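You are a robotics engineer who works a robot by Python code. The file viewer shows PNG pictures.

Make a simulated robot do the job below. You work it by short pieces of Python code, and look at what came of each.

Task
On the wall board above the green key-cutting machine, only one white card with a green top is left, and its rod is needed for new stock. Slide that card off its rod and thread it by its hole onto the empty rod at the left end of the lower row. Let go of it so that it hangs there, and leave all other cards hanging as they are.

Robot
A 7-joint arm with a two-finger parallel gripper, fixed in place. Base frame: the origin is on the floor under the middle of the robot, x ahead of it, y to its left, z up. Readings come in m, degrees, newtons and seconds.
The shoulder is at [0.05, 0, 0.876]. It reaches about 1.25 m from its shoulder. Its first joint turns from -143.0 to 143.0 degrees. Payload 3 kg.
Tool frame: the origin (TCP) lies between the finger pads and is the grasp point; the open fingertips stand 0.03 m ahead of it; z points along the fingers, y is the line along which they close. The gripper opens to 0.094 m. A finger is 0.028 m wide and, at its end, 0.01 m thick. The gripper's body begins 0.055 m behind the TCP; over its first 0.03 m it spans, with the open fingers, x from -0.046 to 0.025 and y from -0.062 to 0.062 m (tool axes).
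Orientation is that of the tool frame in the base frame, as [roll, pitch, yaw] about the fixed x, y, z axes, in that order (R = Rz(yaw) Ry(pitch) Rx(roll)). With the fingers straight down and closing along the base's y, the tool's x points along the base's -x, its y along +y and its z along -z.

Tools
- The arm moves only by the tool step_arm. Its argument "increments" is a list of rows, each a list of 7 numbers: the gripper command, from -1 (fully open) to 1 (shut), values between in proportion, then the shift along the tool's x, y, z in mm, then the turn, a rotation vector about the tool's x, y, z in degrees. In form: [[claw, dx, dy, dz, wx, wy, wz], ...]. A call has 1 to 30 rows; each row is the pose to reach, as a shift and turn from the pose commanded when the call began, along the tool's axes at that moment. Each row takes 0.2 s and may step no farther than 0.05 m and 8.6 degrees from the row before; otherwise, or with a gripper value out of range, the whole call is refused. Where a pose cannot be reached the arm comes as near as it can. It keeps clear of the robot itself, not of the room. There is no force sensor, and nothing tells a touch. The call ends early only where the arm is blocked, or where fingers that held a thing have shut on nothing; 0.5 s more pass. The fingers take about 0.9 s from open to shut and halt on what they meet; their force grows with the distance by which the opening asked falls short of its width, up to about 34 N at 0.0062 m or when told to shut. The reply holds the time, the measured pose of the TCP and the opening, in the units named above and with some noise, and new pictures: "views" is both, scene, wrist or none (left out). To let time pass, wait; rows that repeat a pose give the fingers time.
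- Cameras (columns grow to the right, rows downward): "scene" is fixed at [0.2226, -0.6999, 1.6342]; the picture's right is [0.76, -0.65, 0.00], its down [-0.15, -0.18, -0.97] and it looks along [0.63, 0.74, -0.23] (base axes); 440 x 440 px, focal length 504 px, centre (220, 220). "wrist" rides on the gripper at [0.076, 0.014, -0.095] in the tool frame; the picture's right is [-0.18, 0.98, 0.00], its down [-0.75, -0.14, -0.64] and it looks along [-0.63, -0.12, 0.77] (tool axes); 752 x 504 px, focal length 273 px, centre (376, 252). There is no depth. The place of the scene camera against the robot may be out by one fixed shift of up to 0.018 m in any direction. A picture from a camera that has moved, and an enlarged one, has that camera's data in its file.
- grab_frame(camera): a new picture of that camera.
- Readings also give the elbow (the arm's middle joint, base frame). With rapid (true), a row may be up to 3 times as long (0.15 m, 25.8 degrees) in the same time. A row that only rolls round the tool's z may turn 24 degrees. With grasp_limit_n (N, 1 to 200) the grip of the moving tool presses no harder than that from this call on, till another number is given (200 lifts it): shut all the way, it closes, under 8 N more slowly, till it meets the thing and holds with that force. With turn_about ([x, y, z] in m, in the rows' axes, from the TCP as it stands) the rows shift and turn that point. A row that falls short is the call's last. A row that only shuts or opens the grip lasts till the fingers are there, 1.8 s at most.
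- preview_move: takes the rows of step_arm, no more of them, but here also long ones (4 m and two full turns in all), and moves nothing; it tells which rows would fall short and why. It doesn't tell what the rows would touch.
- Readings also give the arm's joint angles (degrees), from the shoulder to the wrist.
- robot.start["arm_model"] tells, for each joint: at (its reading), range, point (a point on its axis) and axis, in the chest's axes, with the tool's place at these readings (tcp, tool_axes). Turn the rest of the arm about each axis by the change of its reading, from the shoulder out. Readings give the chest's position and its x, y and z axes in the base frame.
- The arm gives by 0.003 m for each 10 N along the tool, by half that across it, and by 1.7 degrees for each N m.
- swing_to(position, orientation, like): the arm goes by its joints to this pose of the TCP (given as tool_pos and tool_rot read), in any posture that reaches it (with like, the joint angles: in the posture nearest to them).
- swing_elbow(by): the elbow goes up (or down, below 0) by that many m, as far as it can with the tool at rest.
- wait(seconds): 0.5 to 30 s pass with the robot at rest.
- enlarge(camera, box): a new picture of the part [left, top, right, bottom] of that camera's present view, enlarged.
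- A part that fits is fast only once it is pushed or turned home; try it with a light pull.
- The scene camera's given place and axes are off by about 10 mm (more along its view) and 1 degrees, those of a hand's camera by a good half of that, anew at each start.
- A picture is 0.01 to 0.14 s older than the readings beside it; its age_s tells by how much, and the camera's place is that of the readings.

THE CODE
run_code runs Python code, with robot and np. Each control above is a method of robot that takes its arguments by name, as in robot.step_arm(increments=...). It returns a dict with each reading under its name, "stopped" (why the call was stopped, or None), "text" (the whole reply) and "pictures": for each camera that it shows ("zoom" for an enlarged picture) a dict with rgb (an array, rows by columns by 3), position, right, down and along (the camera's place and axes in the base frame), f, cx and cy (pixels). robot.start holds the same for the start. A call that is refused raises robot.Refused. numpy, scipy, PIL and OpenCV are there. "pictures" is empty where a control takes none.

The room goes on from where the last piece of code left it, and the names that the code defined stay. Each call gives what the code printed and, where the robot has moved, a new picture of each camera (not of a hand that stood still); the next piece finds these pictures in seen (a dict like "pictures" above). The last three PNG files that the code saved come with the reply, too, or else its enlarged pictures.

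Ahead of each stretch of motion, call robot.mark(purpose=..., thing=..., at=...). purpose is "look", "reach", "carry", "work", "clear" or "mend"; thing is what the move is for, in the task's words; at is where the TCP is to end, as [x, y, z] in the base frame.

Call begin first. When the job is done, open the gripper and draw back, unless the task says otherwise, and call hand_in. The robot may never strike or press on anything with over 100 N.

Request:
begin()

```text
The code runs in /workdir/runs/start0.
time_s: 0.0
tool_pos: [0.5655, -0.1004, 1.1871]
tool_rot: [180.0, 0.1, 180.0]
finger_gap: 0.094
joint angles: [11.5, 4.5, -0.5, 19.8, 0.9, 29.2, -11.4]
elbow: [0.3074, -0.05, 1.5037]
chest position: [0.0011, -0.0011, 0.9616]
chest axes: [[1.0, 0.0, -0.0001], [0.0, 1.0, 0.0], [0.0001, 0.0, 1.0]]
at 0 s; pictures: scene, wrist
```

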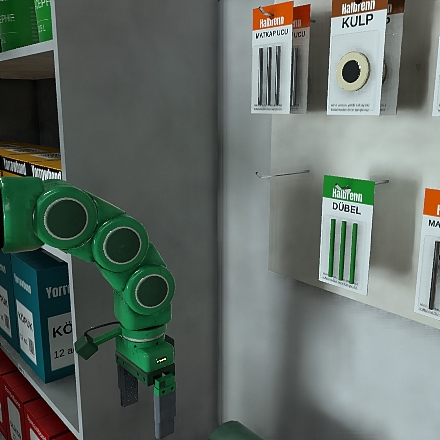

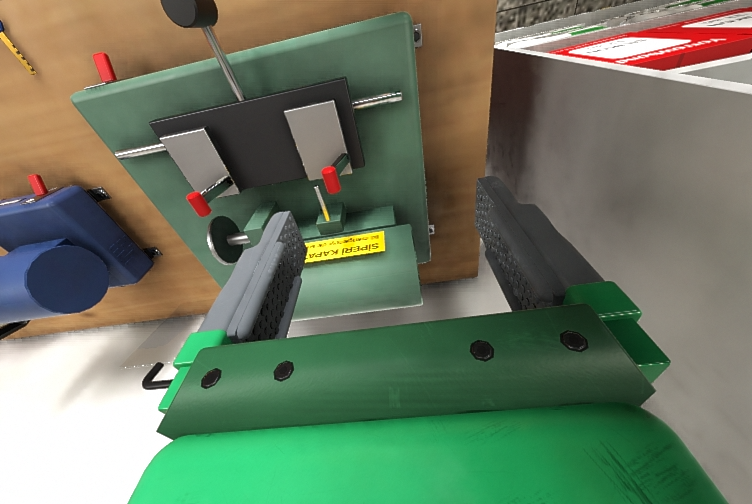

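```python
from PIL import Image
s=robot.start
print({k:v for k,v in s.items() if k not in('pictures',)})
for k,p in s['pictures'].items():
    print(k,{a:b for a,b in p.items() if a!='rgb'})
z1=robot.enlarge(camera='scene',box=[240,140,400,300])
z2=robot.enlarge(camera='scene',box=[245,140,320,215])
z3=robot.enlarge(camera='scene',box=[318,150,393,225])
print(z1['text'])
for z in (z1,z2,z3):
    p=z['pictures']['zoom'];print(p['rgb'].shape,{a:b for a,b in p.items() if a!='rgb'})
```

```text
{'stopped': None, 'text': 'time_s: 0.0\ntool_pos: [0.5655, -0.1004, 1.1871]\ntool_rot: [180.0, 0.1, 180.0]\nfinger_gap: 0.094\njoint angles: [11.5, 4.5, -0.5, 19.8, 0.9, 29.2, -11.4]\nelbow: [0.3074, -0.05, 1.5037]\nchest position: [0.0011, -0.0011, 0.9616]\nchest axes: [[1.0, 0.0, -0.0001], [0.0, 1.0, 0.0], [0.0001, 0.0, 1.0]]', 'time_s': 0.0, 'tool_pos': [0.5655, -0.1004, 1.1871], 'tool_rot': [180.0, 0.1, 180.0], 'finger_gap': 0.094, 'joint angles': [11.5, 4.5, -0.5, 19.8, 0.9, 29.2, -11.4], 'elbow': [0.3074, -0.05, 1.5037], 'chest position': [0.0011, -0.0011, 0.9616], 'chest axes': [[1.0, 0.0, -0.0001], [0.0, 1.0, 0.0], [0.0001, 0.0, 1.0]], 'arm_model': {'at': [11.52, 4.47, -0.46, 19.77, 0.9, 29.17, -11.35], 'range': [[-141.0, 141.0], [-24.0, 37.0], [-36.0, 36.0], [-17.0, 37.0], [-164.0, 164.0], [-39.0, 39.0], [-172.0, 172.0]], 'point': [[0.0499, 0.0, -0.0848], [0.0686, -0.0038, 0.1626], [0.1059, -0.0108, 0.3218], [0.3097, -0.048, 0.5435], [0.3899, -0.0641, 0.54], [0.565, -0.0992, 0.4226], [0.565, -0.0992, 0.3626]], 'axis': [[0.0001, 0.0, -1.0], [0.5992, 2.9395, 0.0001], [1.9063, -0.3886, -0.4636], [0.7844, 3.9218, -0.062], [0.9795, -0.1966, -0.0432], [0.5904, 2.9413, 0.0005], [0.0001, 0.0002, -1.0]], 'slides': [False, False, False, False, False, False, False], 'tcp': [0.565, -0.0992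, 0.2276], 'tool_axes': [[-1.0, -0.0001, -0.0001], [-0.0001, 1.0, 0.0002], [0.0001, 0.0002, -1.0]]}}
scene {'position': array([ 0.2226, -0.6999,  1.6342]), 'right': array([ 0.7631, -0.6462,  0.    ]), 'down': array([-0.1483, -0.1751, -0.9733]), 'along': array([ 0.629 ,  0.7428, -0.2295]), 'f': 504.1, 'cx': 220.0, 'cy': 220.0, 'age_s': 0.069}
wrist {'position': array([ 0.4882, -0.0851,  1.2832]), 'right': array([ 1.828e-01,  9.831e-01, -9.000e-04]), 'down': array([ 0.754 , -0.1397,  0.6419]), 'along': array([ 0.6309, -0.118 , -0.7668]), 'f': 272.7, 'cx': 376.0, 'cy': 252.0, 'age_s': 0.019}
2.75 times; it has an f, cx and cy of its own
(440, 440, 3) {'position': array([ 0.2226, -0.6999,  1.6342]), 'right': array([ 0.7631, -0.6462,  0.    ]), 'down': array([-0.1483, -0.1751, -0.9733]), 'along': array([ 0.629 ,  0.7428, -0.2295]), 'f': 1386.4, 'cx': -55.0, 'cy': 220.0, 'age_s': 0.069}
(440, 440, 3) {'position': array([ 0.2226, -0.6999,  1.6342]), 'right': array([ 0.7631, -0.6462,  0.    ]), 'down': array([-0.1483, -0.1751, -0.9733]), 'along': array([ 0.629 ,  0.7428, -0.2295]), 'f': 2957.6, 'cx': -146.7, 'cy': 469.3, 'age_s': 0.069}
(440, 440, 3) {'position': array([ 0.2226, -0.6999,  1.6342]), 'right': array([ 0.7631, -0.6462,  0.    ]), 'down': array([-0.1483, -0.1751, -0.9733]), 'along': array([ 0.629 ,  0.7428, -0.2295]), 'f': 2957.6, 'cx': -574.9, 'cy': 410.7, 'age_s': 0.069}
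at 0 s; pictures: 002_zoom.png, 003_zoom.png, 004_zoom.png
```

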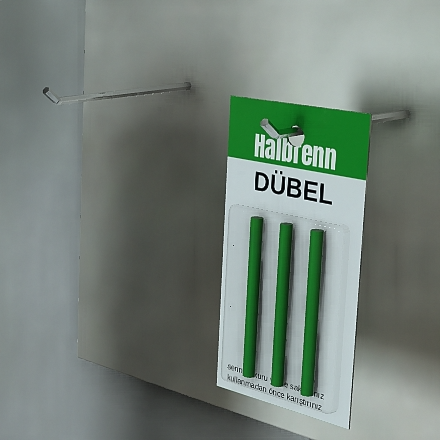

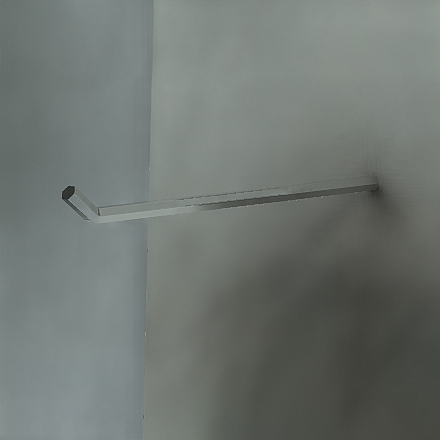

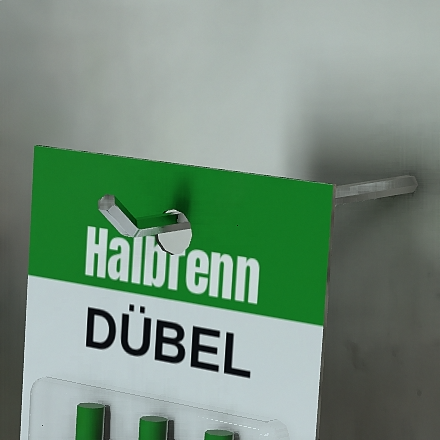

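```python
z4=robot.enlarge(camera='scene',box=[220,0,440,220])
z5=robot.enlarge(camera='scene',box=[200,200,440,440])
z6=robot.enlarge(camera='scene',box=[305,225,380,300])
```

```text
at 0 s; pictures: 005_zoom.png, 006_zoom.png, 007_zoom.png
```

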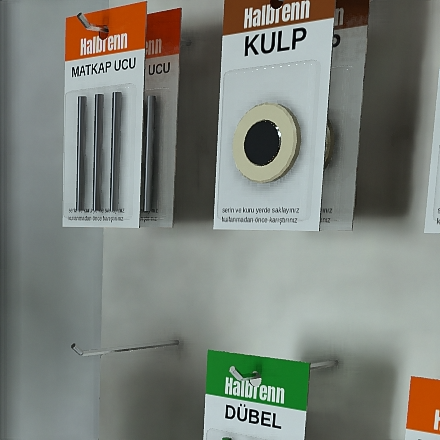

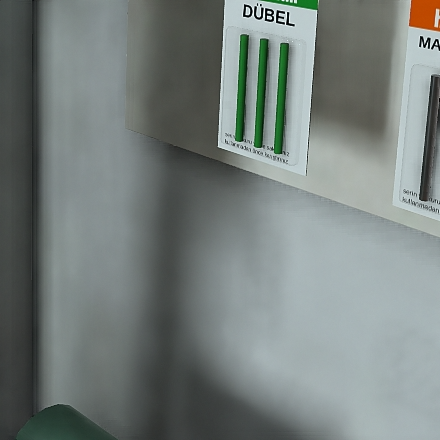

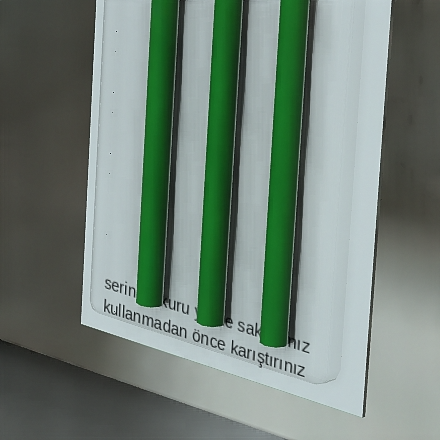

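```python
import cv2
from scipy.spatial.transform import Rotation as Rot
np.set_printoptions(precision=4,suppress=True)
def ray(p,u,v):
    d=np.array(p['along'])+np.array(p['right'])*(u-p['cx'])/p['f']+np.array(p['down'])*(v-p['cy'])/p['f']
    return np.array(p['position']),d/np.linalg.norm(d)
def proj(p,X):
    d=np.array(X)-p['position'];z=d@p['along']
    return np.stack([p['cx']+p['f']*(d@p['right'])/z,p['cy']+p['f']*(d@p['down'])/z],-1)
def hit(p,u,v,ax,val):
    o,d=ray(p,u,v);return o+d*(val-o[ax])/d[ax]
def tri(rs):
    A=np.zeros((3,3));b=np.zeros(3)
    for o,d in rs:
        M=np.eye(3)-np.outer(d,d);A+=M;b+=M@o
    X=np.linalg.solve(A,b)
    return X,[np.linalg.norm(np.cross(X-o,d)) for o,d in rs]
S0=s['pictures']['scene'];W0=s['pictures']['wrist']
Image.fromarray(W0['rgb']).resize((1504,1008),Image.LANCZOS).save('w0.png')
Image.fromarray(S0['rgb']).resize((1320,1320),Image.LANCZOS).save('s0.png')
for uv in [(478,278),(0,338),(497,0),(494,48),(752,90)]:
    print(uv,ray(W0,*uv)[1],hit(W0,*uv,2,0.9))
for uv in [(220,420),(219,0)]:
    print(ray(S0,*uv)[1])
Z1,Z2,Z3,Z4,Z5,Z6=[z['pictures']['zoom'] for z in (z1,z2,z3,z4,z5,z6)]
for xw in (0.85,0.9,0.95):
    print(xw,hit(Z2,378,184,0,xw),hit(Z3,414,184,0,xw),hit(Z5,127,130,0,xw),hit(Z5,439,237,0,xw),hit(S0,220,420,0,xw))
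```

```text
(478, 278) [ 0.7195  0.2205 -0.6586] [0.9068 0.0432 0.9   ]
(0, 338) [ 0.356  -0.8761 -0.3251] [ 0.9078 -1.1178  0.9   ]
(497, 0) [ 0.0106  0.3123 -0.9499] [0.4925 0.0409 0.9   ]
(494, 48) [ 0.1104  0.3116 -0.9438] [0.533  0.0414 0.9   ]
(752, 90) [ 0.2412  0.732  -0.6372] [0.6332 0.3552 0.9   ]
[ 0.53    0.6258 -0.5722]
[0.6344 0.752  0.179 ]
0.85 [ 0.85   -0.1802  1.5249] [ 0.85   -0.3215  1.5257] [ 0.85   -0.0967  1.3356] [ 0.85   -0.4139  1.3368] [0.85   0.041  0.9567]
0.9 [ 0.9    -0.1388  1.5162] [ 0.9    -0.2913  1.517 ] [ 0.9    -0.0487  1.3118] [ 0.9    -0.3911  1.3131] [0.9    0.1001 0.9028]
0.95 [ 0.95   -0.0973  1.5075] [ 0.95   -0.2611  1.5084] [ 0.95   -0.0006  1.288 ] [ 0.95   -0.3683  1.2894] [0.95   0.1591 0.8488]
at 0 s; pictures: w0.png, s0.png
```

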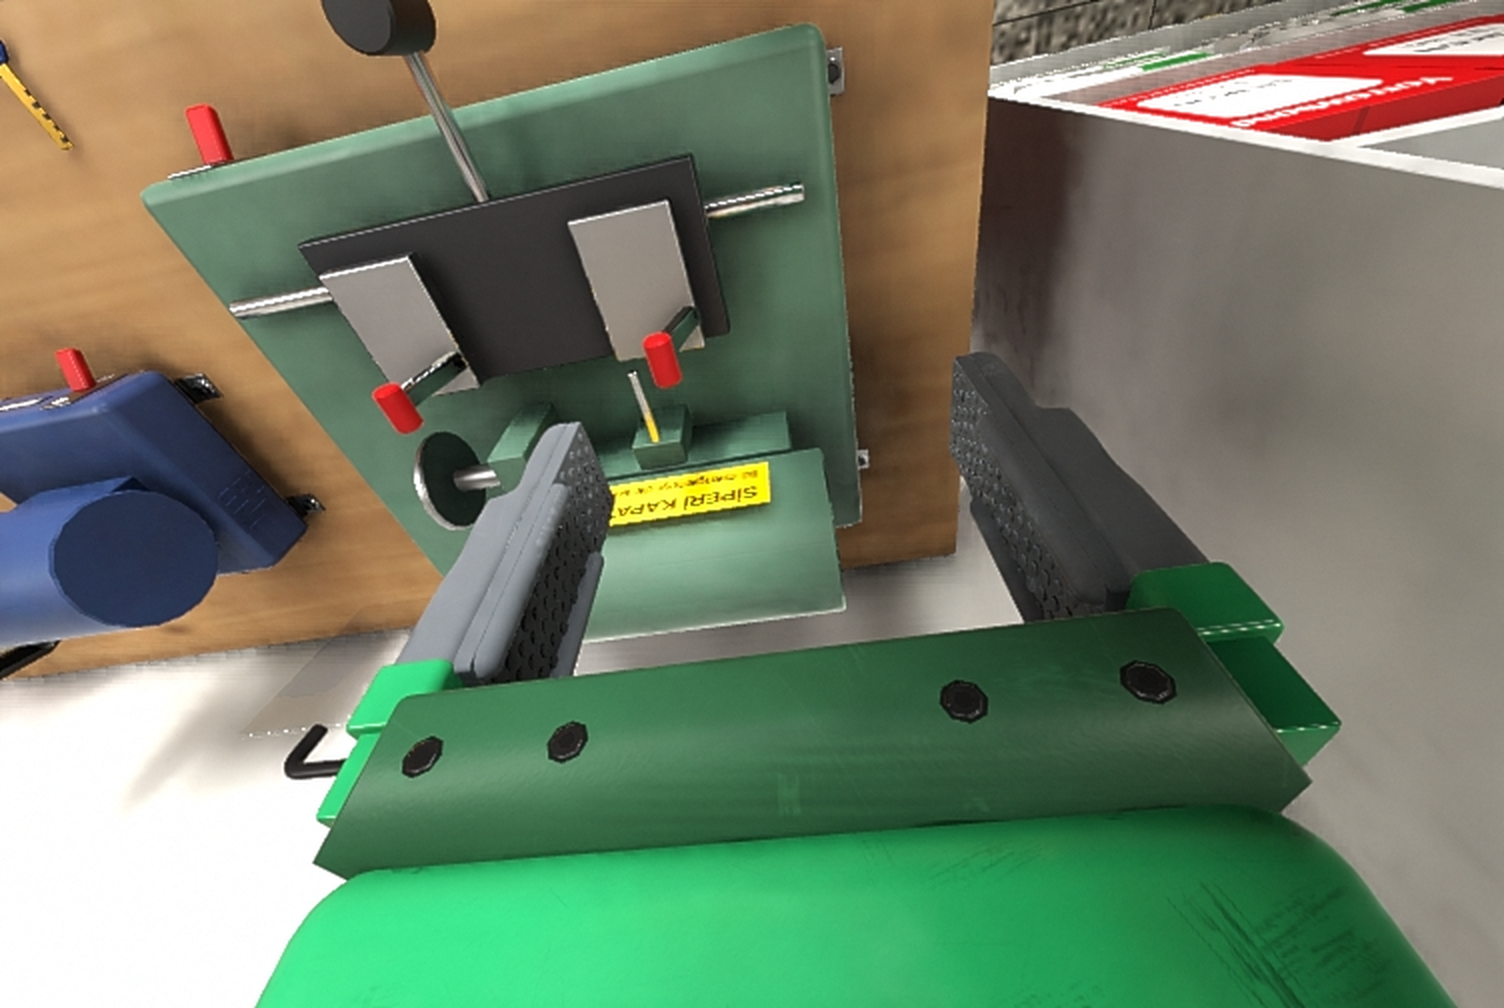

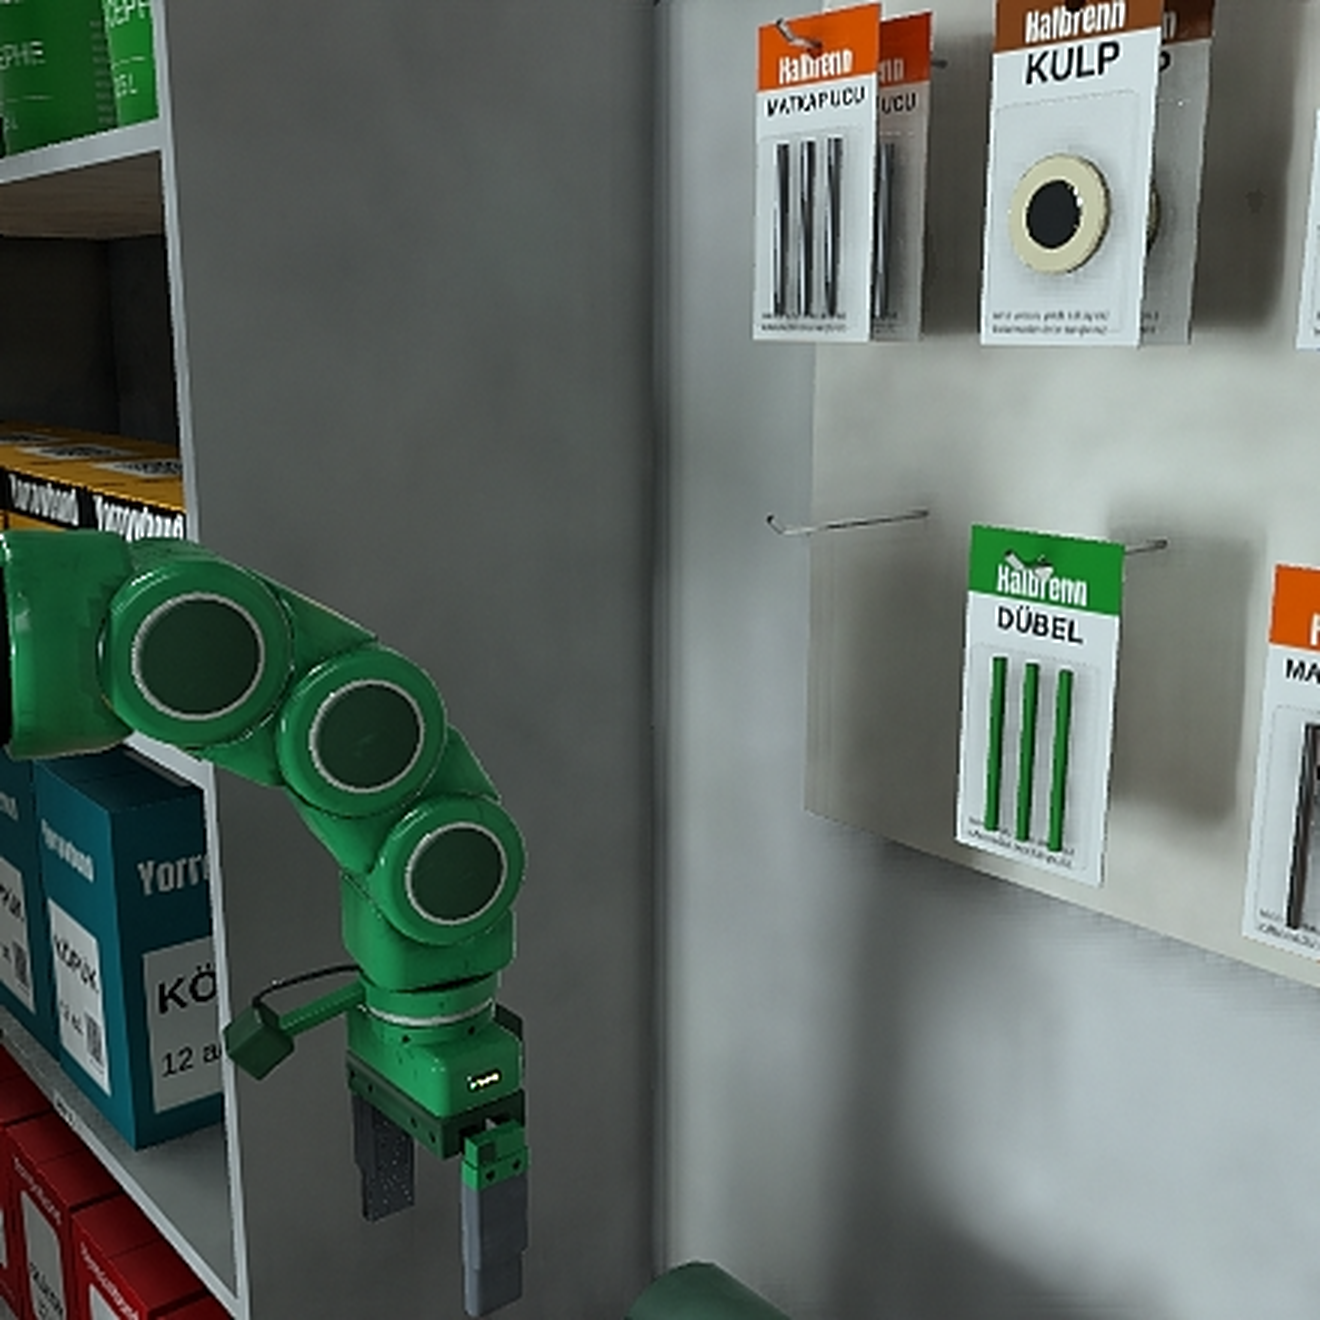

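```python
def x2d(r1,r2):
    (o1,d1),(o2,d2)=r1,r2
    t=np.linalg.solve(np.array([d1[:2],-d2[:2]]).T,(o2-o1)[:2]);return o1[:2]+t[0]*d1[:2]
print(x2d(ray(S0,172/3,100/3),ray(W0,751,94)),x2d(ray(S0,249/3,1300/3),ray(W0,751,94)))
# check of the scene camera against the fingers
P0=np.array(s['tool_pos'])
for sy in(1,-1):
  for sx in (1,-1):
    print(sy,sx,3*proj(S0,P0+[sx*0.014,sy*0.047,-0.03]),3*proj(S0,P0+[sx*0.014,sy*0.057,-0.03]))
for xw in (0.87,0.89,0.91):
    b1=hit(Z2,378,184,0,xw);b2=hit(Z3,414,184,0,xw)
    print('xw',xw,b1,b2)
    print(' empty bend,tip',hit(Z2,97,215,1,b1[1]),hit(Z2,68.5,192.5,1,b1[1]))
    print(' src bend,tip',hit(Z3,136,228,1,b2[1]),hit(Z3,106,203,1,b2[1]),'at card',hit(Z3,175,221,1,b2[1]))
    xc=hit(Z3,175,221,1,b2[1])[0]
    print(' card',hit(Z3,35,145,0,xc),hit(Z3,334,184,0,xc),hit(Z6,81,324,0,xc),hit(Z6,363,416,0,xc))
    print(' hole',hit(Z3,175,209,0,xc),hit(Z3,175,254,0,xc),hit(Z3,158,231,0,xc),hit(Z3,192,233,0,xc))
```

```text
[ 0.4911 -0.0764] [ 0.5051 -0.0353]
1 1 [ 389.9015 1213.9328] [ 380.4493 1205.7021]
1 -1 [ 343.3658 1234.063 ] [ 334.1365 1225.466 ]
-1 1 [ 487.9724 1299.3311] [ 499.4991 1309.3684]
-1 -1 [ 439.3425 1323.4648] [ 450.6492 1333.997 ]
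xw 0.87 [ 0.87   -0.1636  1.5215] [ 0.87   -0.3094  1.5222]
 empty bend,tip [ 0.7589 -0.1636  1.5232] [ 0.7485 -0.1636  1.53  ]
 src bend,tip [ 0.7588 -0.3094  1.5236] [ 0.7476 -0.3094  1.5304] at card [ 0.7731 -0.3094  1.5237]
 card [ 0.7731 -0.2695  1.5364] [ 0.7731 -0.349   1.5367] [ 0.7731 -0.2692  1.384 ] [ 0.7731 -0.3492  1.3845]
 hole [ 0.7731 -0.3092  1.5263] [ 0.7731 -0.3099  1.5162] [ 0.7731 -0.305   1.5208] [ 0.7731 -0.3141  1.5216]
xw 0.89 [ 0.89  -0.147  1.518] [ 0.89   -0.2973  1.5188]
 empty bend,tip [ 0.7755 -0.147   1.5198] [ 0.7648 -0.147   1.5268]
 src bend,tip [ 0.7754 -0.2973  1.5202] [ 0.7638 -0.2973  1.5272] at card [ 0.7901 -0.2973  1.5202]
 card [ 0.7901 -0.2562  1.5334] [ 0.7901 -0.3382  1.5337] [ 0.7901 -0.2559  1.3763] [ 0.7901 -0.3383  1.3768]
 hole [ 0.7901 -0.2971  1.523 ] [ 0.7901 -0.2979  1.5126] [ 0.7901 -0.2928  1.5173] [ 0.7901 -0.3022  1.5181]
xw 0.91 [ 0.91   -0.1305  1.5145] [ 0.91   -0.2853  1.5153]
 empty bend,tip [ 0.792  -0.1305  1.5164] [ 0.781  -0.1305  1.5235]
 src bend,tip [ 0.792  -0.2853  1.5168] [ 0.78   -0.2853  1.524 ] at card [ 0.8071 -0.2853  1.5168]
 card [ 0.8071 -0.2429  1.5304] [ 0.8071 -0.3273  1.5307] [ 0.8071 -0.2426  1.3686] [ 0.8071 -0.3275  1.3691]
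 hole [ 0.8071 -0.2851  1.5197] [ 0.8071 -0.2858  1.5089] [ 0.8071 -0.2806  1.5138] [ 0.8071 -0.2902  1.5146]
at 0 s; pictures: none, as the robot has not moved
```

```python
from scipy.optimize import least_squares
am=s['arm_model'];CH=np.array(s['chest position'])
def fk(q,full=False):
    R=np.eye(3);t=np.zeros(3);pts=[]
    for i in range(7):
        a=np.array(am['axis'][i]);p=np.array(am['point'][i])
        pts.append(R@p+t+CH)
        Ri=Rot.from_rotvec(a*np.radians(q[i]-am['at'][i])).as_matrix()
        t=t+R@(p-Ri@p);R=R@Ri
    out=(R@np.array(am['tcp'])+t+CH,R@np.array(am['tool_axes']).T)
    return out+(pts,) if full else out
lo,hi=np.array(am['range']).T
def ik(P,R,q0):
    def f(q):
        p,r=fk(q);return np.r_[(p-P)*100,Rot.from_matrix(r@R.T).as_rotvec()*30,q[2]*0.01]
    r=least_squares(f,q0,bounds=(lo,hi));return r.x,r.cost
Rup=np.array([[0,0,1],[0,-1,0],[1,0,0]],float).T
Rdn=np.array([[0,0,-1],[0,1,0],[1,0,0]],float).T
q0=np.array(am['at'])
for nm,R in(('up',Rup),('dn',Rdn)):
    for P in([0.63,-0.29,1.48],[0.79,-0.29,1.48],[0.73,-0.29,1.49],[0.73,-0.14,1.49],[0.82,-0.14,1.48]):
        for g in ([25,0,0,20,-90,10,-90 if nm=='up' else 90],[25,0,0,20,90,10,90 if nm=='up' else -90]):
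            q,c=ik(np.array(P),R,np.array(g,float));print(nm,P,q.round(1),round(c,4))
def RotOf(r): return Rot.from_euler('xyz',r['tool_rot'],degrees=True).as_matrix()
R0=RotOf(s)
for R in (Rup,Rdn):
    row=[-1,*(R0.T@(np.array([0.63,-0.29,1.48])-P0)*1000),*np.degrees(Rot.from_matrix(R0.T@R).as_rotvec())]
    print(np.round(row,1));print(robot.preview_move(increments=[[float(x) for x in row]])['text'])
```

```text
up [0.63, -0.29, 1.48] [  24.2    1.8    0.    22.8  -76.1   -8.3 -105.3] 0.0
up [0.63, -0.29, 1.48] [ 49.8   1.8   0.   25.7 104.7  17.4  66.8] 0.0
up [0.79, -0.29, 1.48] [  18.     8.8    0.    15.  -101.5   -6.1  -77.9] 0.0
up [0.79, -0.29, 1.48] [ 37.7   8.7  -0.   11.9  70.2  13.5 115.3] 0.0
up [0.73, -0.29, 1.49] [ 19.7   5.7   0.   18.2 -90.3  -6.6 -89.7] 0.0
up [0.73, -0.29, 1.49] [42.1  5.7  0.  18.2 89.6 14.  90.5] 0.0
up [0.73, -0.14, 1.49] [   4.     2.7    0.    20.8  -73.7   -1.4 -106.3] 0.0
up [0.73, -0.14, 1.49] [ 10.4   2.7  13.8  18.8  46.1   6.  107.3] 0.0096
up [0.82, -0.14, 1.48] [  3.    7.2   0.   17.1 -96.1  -1.  -83.9] 0.0
up [0.82, -0.14, 1.48] [ 23.    7.   -0.   13.9  61.4   8.8 121.3] 0.0
dn [0.63, -0.29, 1.48] [ 24.2   1.8   0.   22.8 -76.1  -8.3  74.7] 0.0
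dn [0.63, -0.29, 1.48] [  49.8    1.8    0.    25.7  104.7   17.4 -113.2] 0.0
dn [0.79, -0.29, 1.48] [  18.     8.8    0.    15.  -101.5   -6.1  102.1] 0.0
dn [0.79, -0.29, 1.48] [ 37.7   8.7  -0.   11.9  70.2  13.5 -64.7] 0.0
dn [0.73, -0.29, 1.49] [ 19.7   5.7   0.   18.2 -90.3  -6.6  90.3] 0.0
dn [0.73, -0.29, 1.49] [ 42.1   5.7   0.   18.2  89.6  14.  -89.5] 0.0
dn [0.73, -0.14, 1.49] [  4.    2.7   0.   20.8 -73.7  -1.4  73.7] 0.0
dn [0.73, -0.14, 1.49] [ 10.4   2.7  13.8  18.8  46.1   6.  -72.7] 0.0096
dn [0.82, -0.14, 1.48] [  3.    7.2   0.   17.1 -96.1  -1.   96.1] 0.0
dn [0.82, -0.14, 1.48] [ 23.    7.   -0.   13.9  61.4   8.8 -58.6] 0.0
[  -1.   -65.  -189.6 -292.8 -127.2    0.   127.4]
every row is in reach
[  -1.   -65.  -189.6 -292.8    0.   -89.9   -0. ]
every row is in reach
at 0 s; pictures: scene, wrist
```

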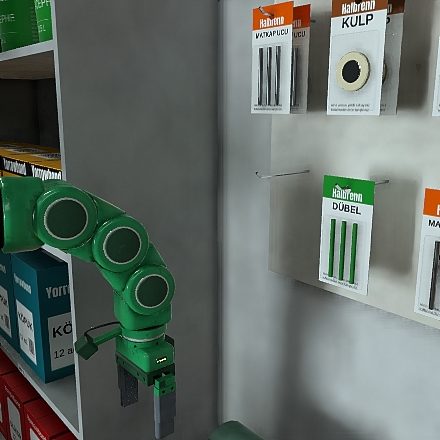

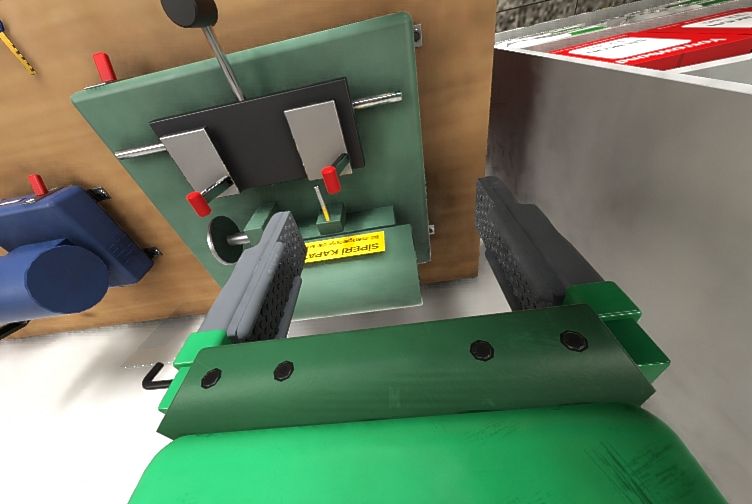

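```python
cmdP=np.array([0.5652,-0.0997,1.1878]);cmdR=np.diag([-1.,1,-1])
log=[]
def mkrows(poses,claw):
    rows=[]
    for i,(P,R) in enumerate(poses):
        c=claw[i] if np.ndim(claw) else claw
        rows.append([float(x) for x in [c,*(cmdR.T@(np.array(P)-cmdP)*1000),*np.degrees(Rot.from_matrix(cmdR.T@R).as_rotvec())]])
    return rows
def go(poses,claw,**kw):
    global cmdP,cmdR
    r=robot.step_arm(increments=mkrows(poses,claw),**kw)
    if r['stopped'] is None: cmdP,cmdR=np.array(poses[-1][0],float),poses[-1][1]
    print(r['text'],'\nstopped',r['stopped'],'cmd',cmdP);log.append(r);return r
def trap(n,a=3):
    w=np.array([min(1,(i+1)/(a+1),(n-i)/(a+1)) for i in range(n)]);return np.cumsum(w)/w.sum()
PA=np.array([0.65,-0.29,1.48])
poses=[(cmdP+(PA-cmdP)*u,cmdR@Rot.from_euler('y',-90*u,degrees=True).as_matrix()@Rot.from_euler('z',180*u,degrees=True).as_matrix()) for u in trap(27)]
print(poses[-1][1])
pv=robot.preview_move(increments=mkrows(poses,-1));print(pv['text'])
if 'every row is in reach' in pv['text']:
    robot.mark(purpose='reach',thing='white card with a green top',at=PA.tolist())
    r=go(poses,-1)
```

```text
[[ 0.  0.  1.]
 [ 0. -1.  0.]
 [ 1.  0. -0.]]
every row is in reach
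time_s: 5.7
tool_pos: [0.6499, -0.2889, 1.4787]
tool_rot: [114.4, -89.8, 65.8]
finger_gap: 0.094
joint angles: [18.4, -0.1, 18.6, 22.6, 53.1, 6.1, 89.4]
elbow: [0.1511, -0.2187, 1.4807]
joints allow a turn about the tool's z of: [90.0, -350.0]
chest position: [0.001, -0.0011, 0.9616]
chest axes: [[1.0, 0.0, 0.0], [0.0, 1.0, 0.0], [0.0, 0.0, 1.0]] 
stopped None cmd [ 0.65 -0.29  1.48]
at 6 s; pictures: scene, wrist
```

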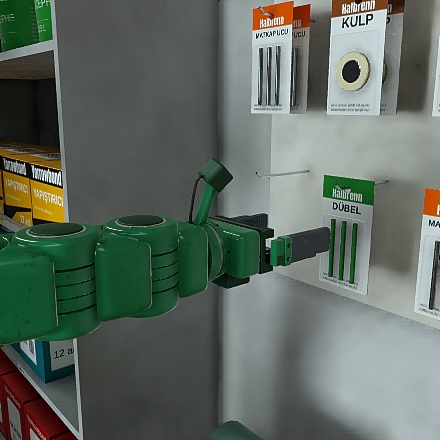

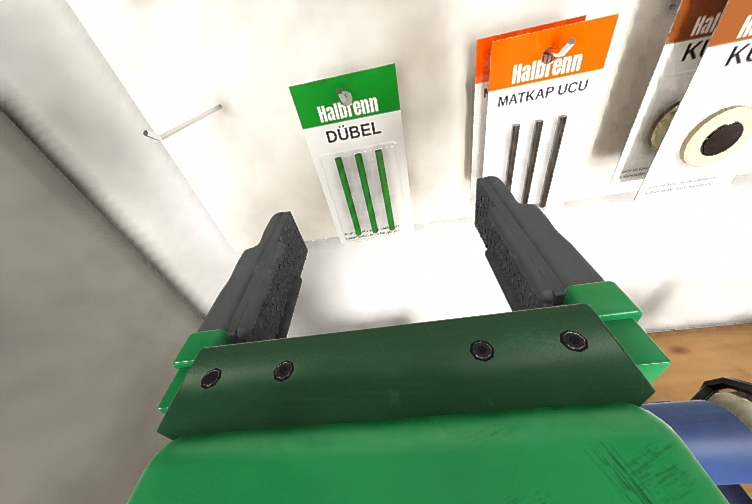

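```python
WA=seen['wrist'];SA=seen['scene']
def zoom(cam,box):
    z=robot.enlarge(camera=cam,box=[int(round(b)) for b in box]);return z['pictures']['zoom']
g=robot.grab_frame(camera='wrist');print(g['text'],g.keys())
A1=zoom('wrist',[280,50,412,138]);A2=zoom('wrist',[120,80,246,164]);A3=zoom('wrist',[305,170,431,254])
for p in (WA,A1,A2,A3):print(p['rgb'].shape,{a:b for a,b in p.items() if a!='rgb'})
```

```text
taken dict_keys(['stopped', 'text', 'taken', 'pictures'])
(504, 752, 3) {'position': array([ 0.5556, -0.3036,  1.5552]), 'right': array([ 0.0015, -0.9837, -0.1798]), 'down': array([-0.643 ,  0.1367, -0.7535]), 'along': array([ 0.7659,  0.1167, -0.6323]), 'f': 272.7, 'cx': 376.0, 'cy': 252.0, 'age_s': 0.043}
(504, 752, 3) {'position': array([ 0.5556, -0.3036,  1.5552]), 'right': array([ 0.0015, -0.9837, -0.1798]), 'down': array([-0.643 ,  0.1367, -0.7535]), 'along': array([ 0.7659,  0.1167, -0.6323]), 'f': 1553.5, 'cx': 546.9, 'cy': 1152.1, 'age_s': 0.043}
(504, 752, 3) {'position': array([ 0.5556, -0.3036,  1.5552]), 'right': array([ 0.0015, -0.9837, -0.1798]), 'down': array([-0.643 ,  0.1367, -0.7535]), 'along': array([ 0.7659,  0.1167, -0.6323]), 'f': 1627.4, 'cx': 1527.9, 'cy': 1027.9, 'age_s': 0.043}
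(504, 752, 3) {'position': array([ 0.5556, -0.3036,  1.5552]), 'right': array([ 0.0015, -0.9837, -0.1798]), 'down': array([-0.643 ,  0.1367, -0.7535]), 'along': array([ 0.7659,  0.1167, -0.6323]), 'f': 1627.4, 'cx': 423.7, 'cy': 490.7, 'age_s': 0.043}
at 6 s; pictures: 015_zoom.png, 016_zoom.png, 017_zoom.png
```

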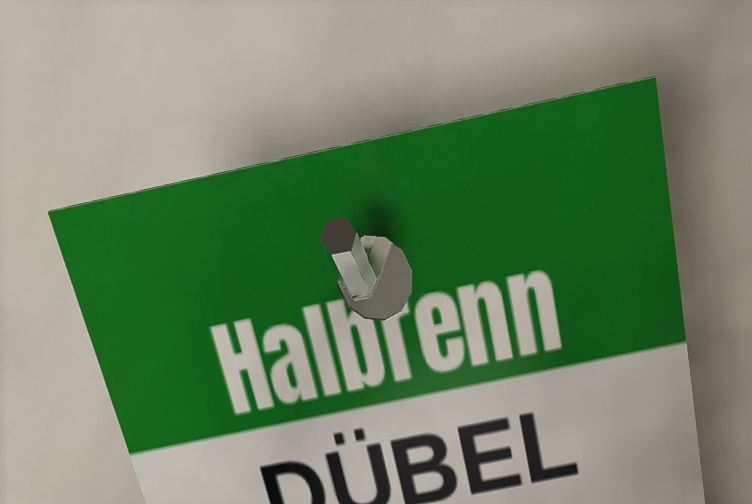

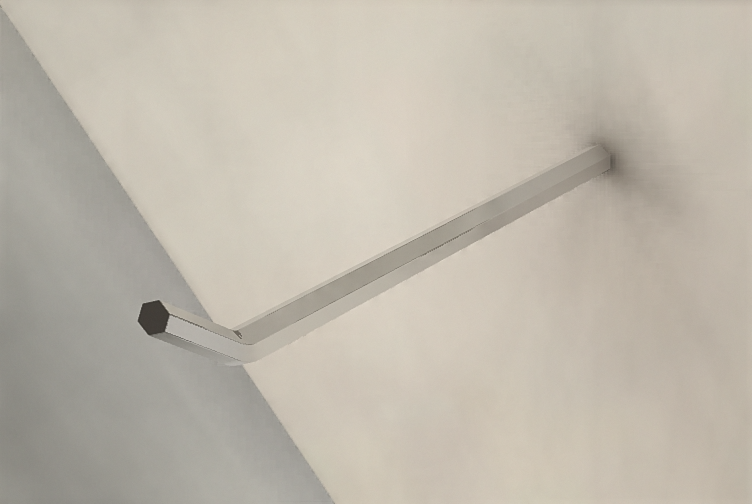

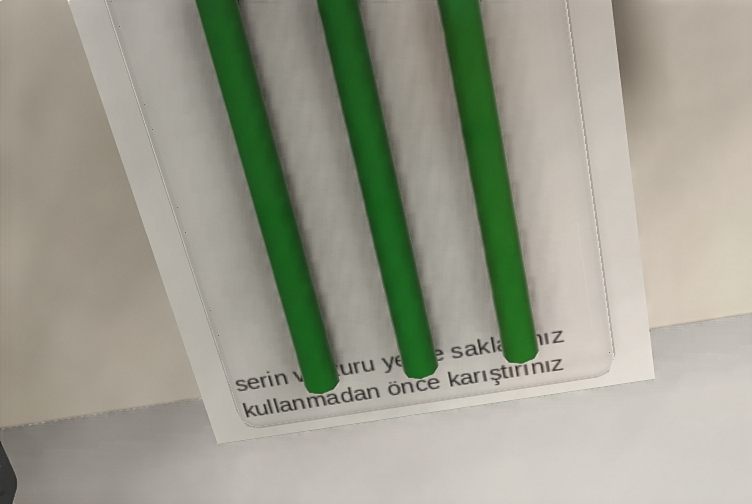

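```python
obs={
'TL':[(Z3,35,145),(A1,48,211)],'TR':[(Z3,334,184),(A1,656,76)],
'GL':[(Z3,28,275.5),(A1,129.5,455)],'GR':[(Z3,323.5,325),(A1,686,342)],
'BL':[(Z6,81,324),(A3,217,443)],'BR':[(Z6,363,416),(A3,654,379)],
'hole':[(Z3,175,231.5),(A1,376,278)],
'stip':[(Z3,106,203),(A1,338.5,235.5)],
'etip':[(Z2,68.5,192.5),(A2,153.5,317)],'ebend':[(Z2,97,215),(A2,241,349)],'ebase':[(Z2,377,184),(A2,603,157)]}
for k,v in obs.items():
    X,e=tri([ray(*o) for o in v]);print(k,X,np.round(e,4))
F1=zoom('scene',[265,205,340,280])
print(proj(F1,np.array([0.6499,-0.2889,1.4787])+np.array([[0.03,sy,sz] for sy in(-0.057,-0.047,0.047) for sz in (0.014,-0.014)])))
```

```text
TL [ 0.839  -0.2179  1.5255] [0.0008 0.0008]
TR [ 0.8277 -0.3142  1.5273] [0.0003 0.0003]
GL [ 0.8388 -0.2177  1.4896] [0.0005 0.0005]
GR [ 0.8275 -0.3141  1.4928] [0.0006 0.0006]
BL [ 0.8274 -0.2235  1.3559] [0.0037 0.0037]
BR [ 0.8233 -0.3151  1.3586] [0.0031 0.0031]
hole [ 0.8328 -0.2672  1.5089] [0.0001 0.0001]
stip [ 0.8044 -0.2671  1.5194] [0.0002 0.0002]
etip [ 0.8774 -0.0312  1.5065] [0.0023 0.0023]
ebend [ 0.8883 -0.0341  1.4975] [0.0011 0.0011]
ebase [ 0.9737 -0.0769  1.5054] [0.0021 0.0021]
[[345.7678 128.1688]
 [339.1208 264.4614]
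 [305.7312 118.8933]
 [299.598  253.5898]
 [-26.5833  41.9041]
 [-28.8714 163.2368]]
at 6 s; pictures: 018_zoom.png
```

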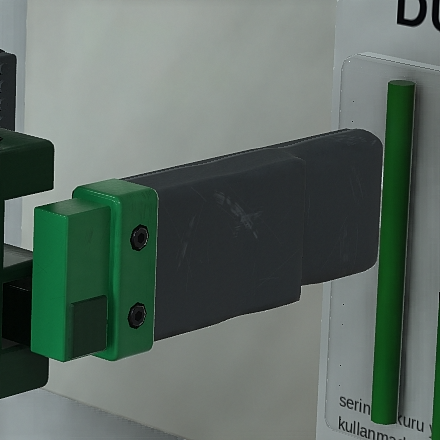

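```python
G1=zoom('wrist',[215,195,341,279]);G2=zoom('wrist',[440,165,566,249]);G3=zoom('scene',[205,200,295,290])
def toolcam(p,r):
    R=RotOf(r);P=np.array(r['tool_pos']);q=dict(p)
    q['position']=R.T@(p['position']-P)
    for k in('right','down','along'):q[k]=R.T@p[k]
    return q
rA=log[-1]
for p,r_ in((W0,s),(WA,rA)):
    q=toolcam(p,r_);print([q[k] for k in('position','right','down','along')])
print(proj(toolcam(G1,rA),[[0.014,-0.047,0.03],[-0.014,-0.047,0.03],[0.014,-0.057,0.03]]))
print(proj(toolcam(G2,rA),[[0.014,0.047,0.03],[-0.014,0.047,0.03],[0.014,0.057,0.03]]))
```

```text
[array([ 0.0771,  0.0153, -0.0962]), array([-0.1828,  0.9831,  0.0012]), array([-0.7551, -0.1397, -0.6406]), array([-0.6296, -0.118 ,  0.7679])]
[array([ 0.0763,  0.0146, -0.0945]), array([-0.1829,  0.9831, -0.0017]), array([-0.754 , -0.1413, -0.6414]), array([-0.6308, -0.116 ,  0.7672])]
[[394.7498  64.7616]
 [509.6255 310.6376]
 [287.5423  83.0781]]
[[152.4028  55.8307]
 [144.9806 342.0753]
 [280.361   33.9688]]
at 6 s; pictures: 019_zoom.png, 020_zoom.png, 021_zoom.png
```

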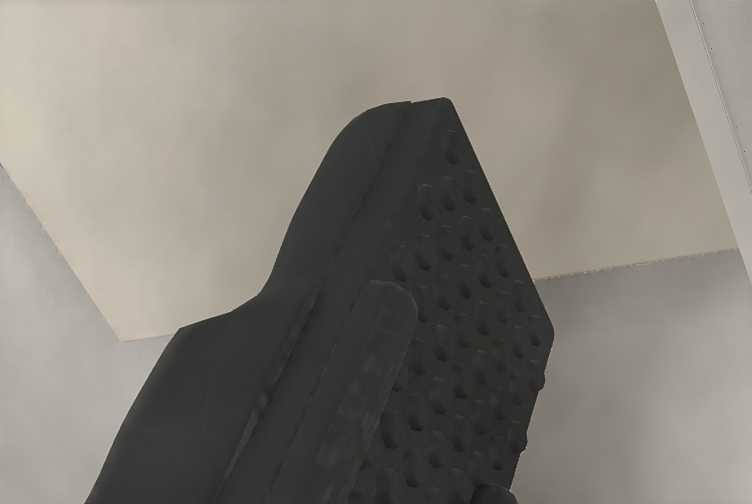

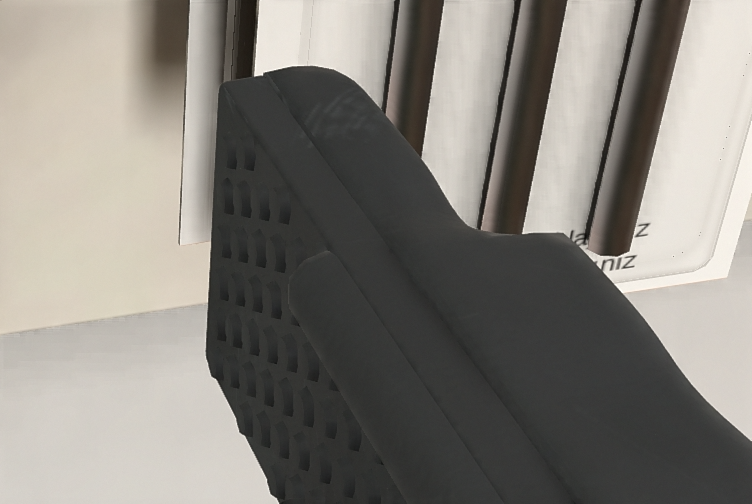

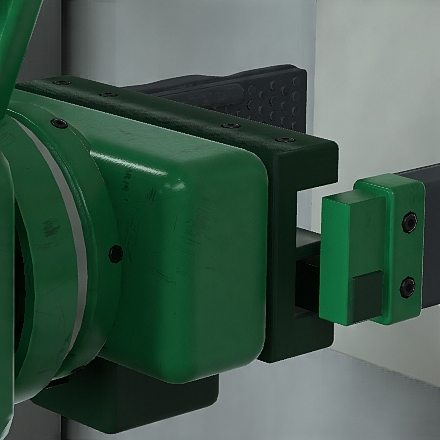

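```python
def axes(p):
    M=np.array([p['right'],p['down'],p['along']]).T;U,_,V=np.linalg.svd(M);return U@V
qa,qb=toolcam(W0,s),toolcam(WA,rA)
Mp=np.array([0.0764,0.0144,-0.095]);MR=axes({k:(qa[k]+qb[k])/2 for k in('right','down','along')})
SP=S0['position'];SR=axes(S0)
def stop_from(r,W):
    Rc=axes(W)@MR.T;Pc=W['position']-Rc@Mp
    print('cam-derived',Pc,np.degrees(Rot.from_matrix(Rc@Rup.T).as_rotvec()),'read',r['tool_pos'],np.degrees(Rot.from_matrix(RotOf(r)@Rup.T).as_rotvec()))
    return ((Pc+np.array(r['tool_pos']))/2,Rot.from_matrix([Rc,RotOf(r)]).mean().as_matrix())
stops={'0':stop_from(s,W0),'A':stop_from(rA,WA)}
rv=lambda d:Rot.from_rotvec(np.radians(d)).as_matrix()
PR={ 'sp':([0,0,0],[.012]*3),'sr':([0,0,0],[.8]*3),'mp':([0,0,0],[.004]*3),'mr':([0,0,0],[.5]*3),
 'pad':([.013,.047,.03],[.001,.0004,.0007]),'scr':([.025,.039,.021,-.064,0],[.002,.01,.01,.01,.0005]),
 'hole':([.8,-.29,1.515],[.1]*3),'crot':([0,0,0],[.3,2,3]),'cdim':([.084,.16,.031,.016],[.02]*4),
 'stip':([.775,-.29,1.525],[.1]*3),'dy':([.15],[.1]),'rod':([.011,.007,.115,0],[.01,.01,.05,.003]),'yaw':([0],[1.5]),'bc':([-.09,-.2],[.2,.2])}
for k in stops: PR['p'+k]=([0,0,0],[.0004]*3);PR['r'+k]=([0,0,0],[.08]*3)
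def tool(v,k): return stops[k][0]+v['p'+k],rv(v['r'+k])@stops[k][1]
def cardloc(v,n):
    w,h,g,t=v['cdim']
    return np.array({'TL':[0,w/2,t],'TR':[0,-w/2,t],'GL':[0,w/2,t-g],'GR':[0,-w/2,t-g],'BL':[0,w/2,t-h],'BR':[0,-w/2,t-h],'hole':[0,0,0]}[n])
held=set()
def point(v,n,k):
    if n in('TL','TR','GL','GR','BL','BR','hole'):
        if k in held:
            P,R=tool(v,k);return P+R@Rup.T@(v['hh']+rv(v['hrot'])@cardloc(v,n))
        return v['hole']+rv(v['crot'])@cardloc(v,n)
    if n[:3]=='pad':
        a=v['pad'];P,R=tool(v,k);return P+R@[a[0]*(1 if n[4]=='t' else -1),a[1]*(1 if n[3]=='R' else -1),a[2]]
    if n[:3]=='scr':
        a=v['scr'];P,R=tool(v,k);return P+R@[a[0],a[4]+[-a[1],-a[2],a[2],a[1]][int(n[3])],a[3]]
    Y=rv([0,0,v['yaw'][0]]);dx,dz,L,sl=v['rod']
    if n=='bc': return v['stip']+Y@[dx+L,v['dy'][0]-v['bc'][0],v['bc'][1]]
    o=np.array({'tip':[0,0,0],'bend':[dx,0,-dz],'base':[dx+L,0,-dz-sl]}[n[1:]],float)
    o[1]+={'s':0,'e':1,'t':-1}[n[0]]*v['dy'][0]
    return v['stip']+Y@o
def cam(v,p,k):
    if np.allclose(p['position'],SP): C,A=SP+v['sp'],rv(v['sr'])@SR
    else:
        P,R=tool(v,k);C,A=P+R@(Mp+v['mp']),R@rv(v['mr'])@MR
    return dict(position=C,right=A[:,0],down=A[:,1],along=A[:,2],f=p['f'],cx=p['cx']-.5,cy=p['cy']-.5)
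O=[]
for n,l in obs.items():
    for p,u,w in l:O.append((n,'A',p,u,w,3 if n[1:] in('bend','base') else 1.5))
O+=[('sbase','A',Z3,412,184,3),('sbend','A',Z3,136,228,3),('bc','A',G1,121,342,3),('bc','A',Z5,127,130,1.5),
 ('padLt','A',G1,450,97,4),('padLb','A',G1,556,335,4),('padRt','A',G2,220,81,4),('padRb','A',G2,206,366,5),
 ('padLt','A',G3,307,69,3)]
for i,(a,b) in enumerate(zip([(60,83),(115,96),(231,126),(286,140)],[(211,378),(283.5,370),(481.5,350),(573.5,340.5)])):
    O+=[('scr%d'%i,'A',G3,*a,2),('scr%d'%i,'A',WA,*b,1)]
def solve(show=True):
    ks=list(PR);x0=np.concatenate([PR[k][0] for k in ks]).astype(float);sg=np.concatenate([PR[k][1] for k in ks]);ix=np.cumsum([0]+[len(PR[k][0]) for k in ks])
    un=lambda x:{k:x[ix[i]:ix[i+1]] for i,k in enumerate(ks)}
    def f(y):
        v=un(x0+y*sg)
        return np.concatenate([y]+[(proj(cam(v,p,k),point(v,n,k))-[u,w])/sd for n,k,p,u,w,sd in O])
    r=least_squares(f,np.zeros(len(x0)));v=un(x0+r.x*sg);sd=un(np.sqrt(np.diag(np.linalg.inv(r.jac.T@r.jac)))*sg)
    if show:
        for k in ks:
            if not(k[0] in 'pr' and k[1:] in stops):print(k,v[k],'+-',sd[k])
        e=r.fun[len(x0):].reshape(-1,2);print('cost',r.cost,len(O),[(o[0],o[1],int(o[2]['f']),(a*o[5]).round(1)) for o,a in zip(O,e) if np.abs(a).max()>1.8])
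    return v
v=solve()
```

```text
cam-derived [ 0.5647 -0.0996  1.1883] [ 127.2995   -0.0807 -127.1825] read [0.5655, -0.1004, 1.1871] [-127.3902   -0.      127.1681]
cam-derived [ 0.6504 -0.2892  1.4785] [-0.1805  0.1295  0.1254] read [0.6499, -0.2889, 1.4787] [-0.1823  0.0823  0.2   ]
sp [-0.0046 -0.0036 -0.0015] +- [0.0053 0.0056 0.0035]
sr [ 0.4546 -0.149   0.763 ] +- [0.147  0.3568 0.198 ]
mp [ 0.0019 -0.0051  0.0033] +- [0.001  0.0005 0.0013]
mr [-0.3571 -0.1     0.1126] +- [0.1588 0.3481 0.126 ]
pad [0.0137 0.0469 0.0299] +- [0.0002 0.0004 0.0007]
scr [ 0.0246  0.0386  0.0211 -0.0624  0.0001] +- [0.0009 0.0006 0.0003 0.0011 0.0003]
hole [ 0.8169 -0.2658  1.5136] +- [0.0033 0.0008 0.0012]
crot [0.0415 0.4029 0.0742] +- [0.1302 0.4106 0.3653]
cdim [0.0882 0.1664 0.0337 0.0168] +- [0.0012 0.0022 0.0005 0.0003]
stip [ 0.79   -0.2658  1.5237] +- [0.003  0.0008 0.001 ]
dy [0.1621] +- [0.0029]
rod [0.0112 0.0077 0.1193 0.0006] +- [0.0006 0.0003 0.0026 0.0009]
yaw [-0.2068] +- [0.7161]
bc [-0.0987 -0.222 ] +- [0.0025 0.0036]
cost 12.294318806271143 39 [('scr1', 'A', 2464, array([-5. , -0.9]))]
at 6 s; pictures: none, as the robot has not moved
```

```python
def line(P1,n,R=None,a=2):
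    R=cmdR if R is None else R;w=Rot.from_matrix(cmdR.T@R).as_rotvec()
    return [(cmdP+(np.array(P1)-cmdP)*u,cmdR@Rot.from_rotvec(w*u).as_matrix()) for u in trap(n,a)]
PB=[0.757,-0.2665,1.478]
robot.mark(purpose='reach',thing='white card with a green top',at=PB)
rB=go(line(PB,6),-1,views='wrist')
WB=rB['pictures']['wrist']
def addstop(k,r,W):
    stops[k]=stop_from(r,W);PR['p'+k]=([0,0,0],[.0004]*3);PR['r'+k]=([0,0,0],[.08]*3);v['p'+k]=np.zeros(3);v['r'+k]=np.zeros(3)
addstop('B',rB,WB)
def wz(n,k,w=126):
    u,t=proj(cam(v,WA,k),point(v,n,k));h=w*504/752
    l=np.clip(u-w/2,0,752-w);t=np.clip(t-h/2,0,504-h);p=zoom('wrist',[l,t,l+w,t+h]);return p
def sz(n,k,w=74):
    u,t=proj(cam(v,S0,k),point(v,n,k));return zoom('scene',[u-w/2,t-w/2,u+w/2,t+w/2])
def pred(p,k,ns):
    for n in ns:print(n,proj(cam(v,p,k),point(v,n,k)).round(1),end='; ')
    print()
B1=wz('hole','B',230);pred(B1,'B',['TL','TR','GL','GR','hole','stip','sbend'])
B2=wz('ebend','B',200);pred(B2,'B',['etip','ebend','ebase'])
B3=wz('BL','B',230);pred(B3,'B',['BL','BR'])
```

```text
time_s: 7.4
tool_pos: [0.757, -0.2658, 1.4778]
tool_rot: [108.9, -89.8, 71.1]
finger_gap: 0.094
joint angles: [9.4, 3.8, 15.9, 19.0, 56.8, 5.6, 91.9]
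elbow: [0.2526, -0.2007, 1.4777]
joints allow a turn about the tool's z of: [90.0, -340.0]
chest position: [0.0011, -0.0011, 0.9616]
chest axes: [[1.0, 0.0, -0.0001], [0.0, 1.0, 0.0], [0.0001, 0.0, 1.0]] 
stopped None cmd [ 0.757  -0.2665  1.478 ]
cam-derived [ 0.7575 -0.2665  1.4764] [-0.1617  0.0694  0.069 ] read [0.757, -0.2658, 1.4778] [-0.1892  0.0648 -0.    ]
TL [ 79.5 195.2]; TR [655.5  73. ]; GL [155.5 398.1]; GR [654.9 306.5]; hole [378.6 253. ]; stip [361.7 234.8]; sbend [374.4 267.9]; 
etip [170.1 240.6]; ebend [291.8 252.4]; ebase [719.   14.1]; 
BL [377.8 252.6]; BR [707.3 212.7];
at 7 s; pictures: scene, wrist, 023_zoom.png, 024_zoom.png, 025_zoom.png
```

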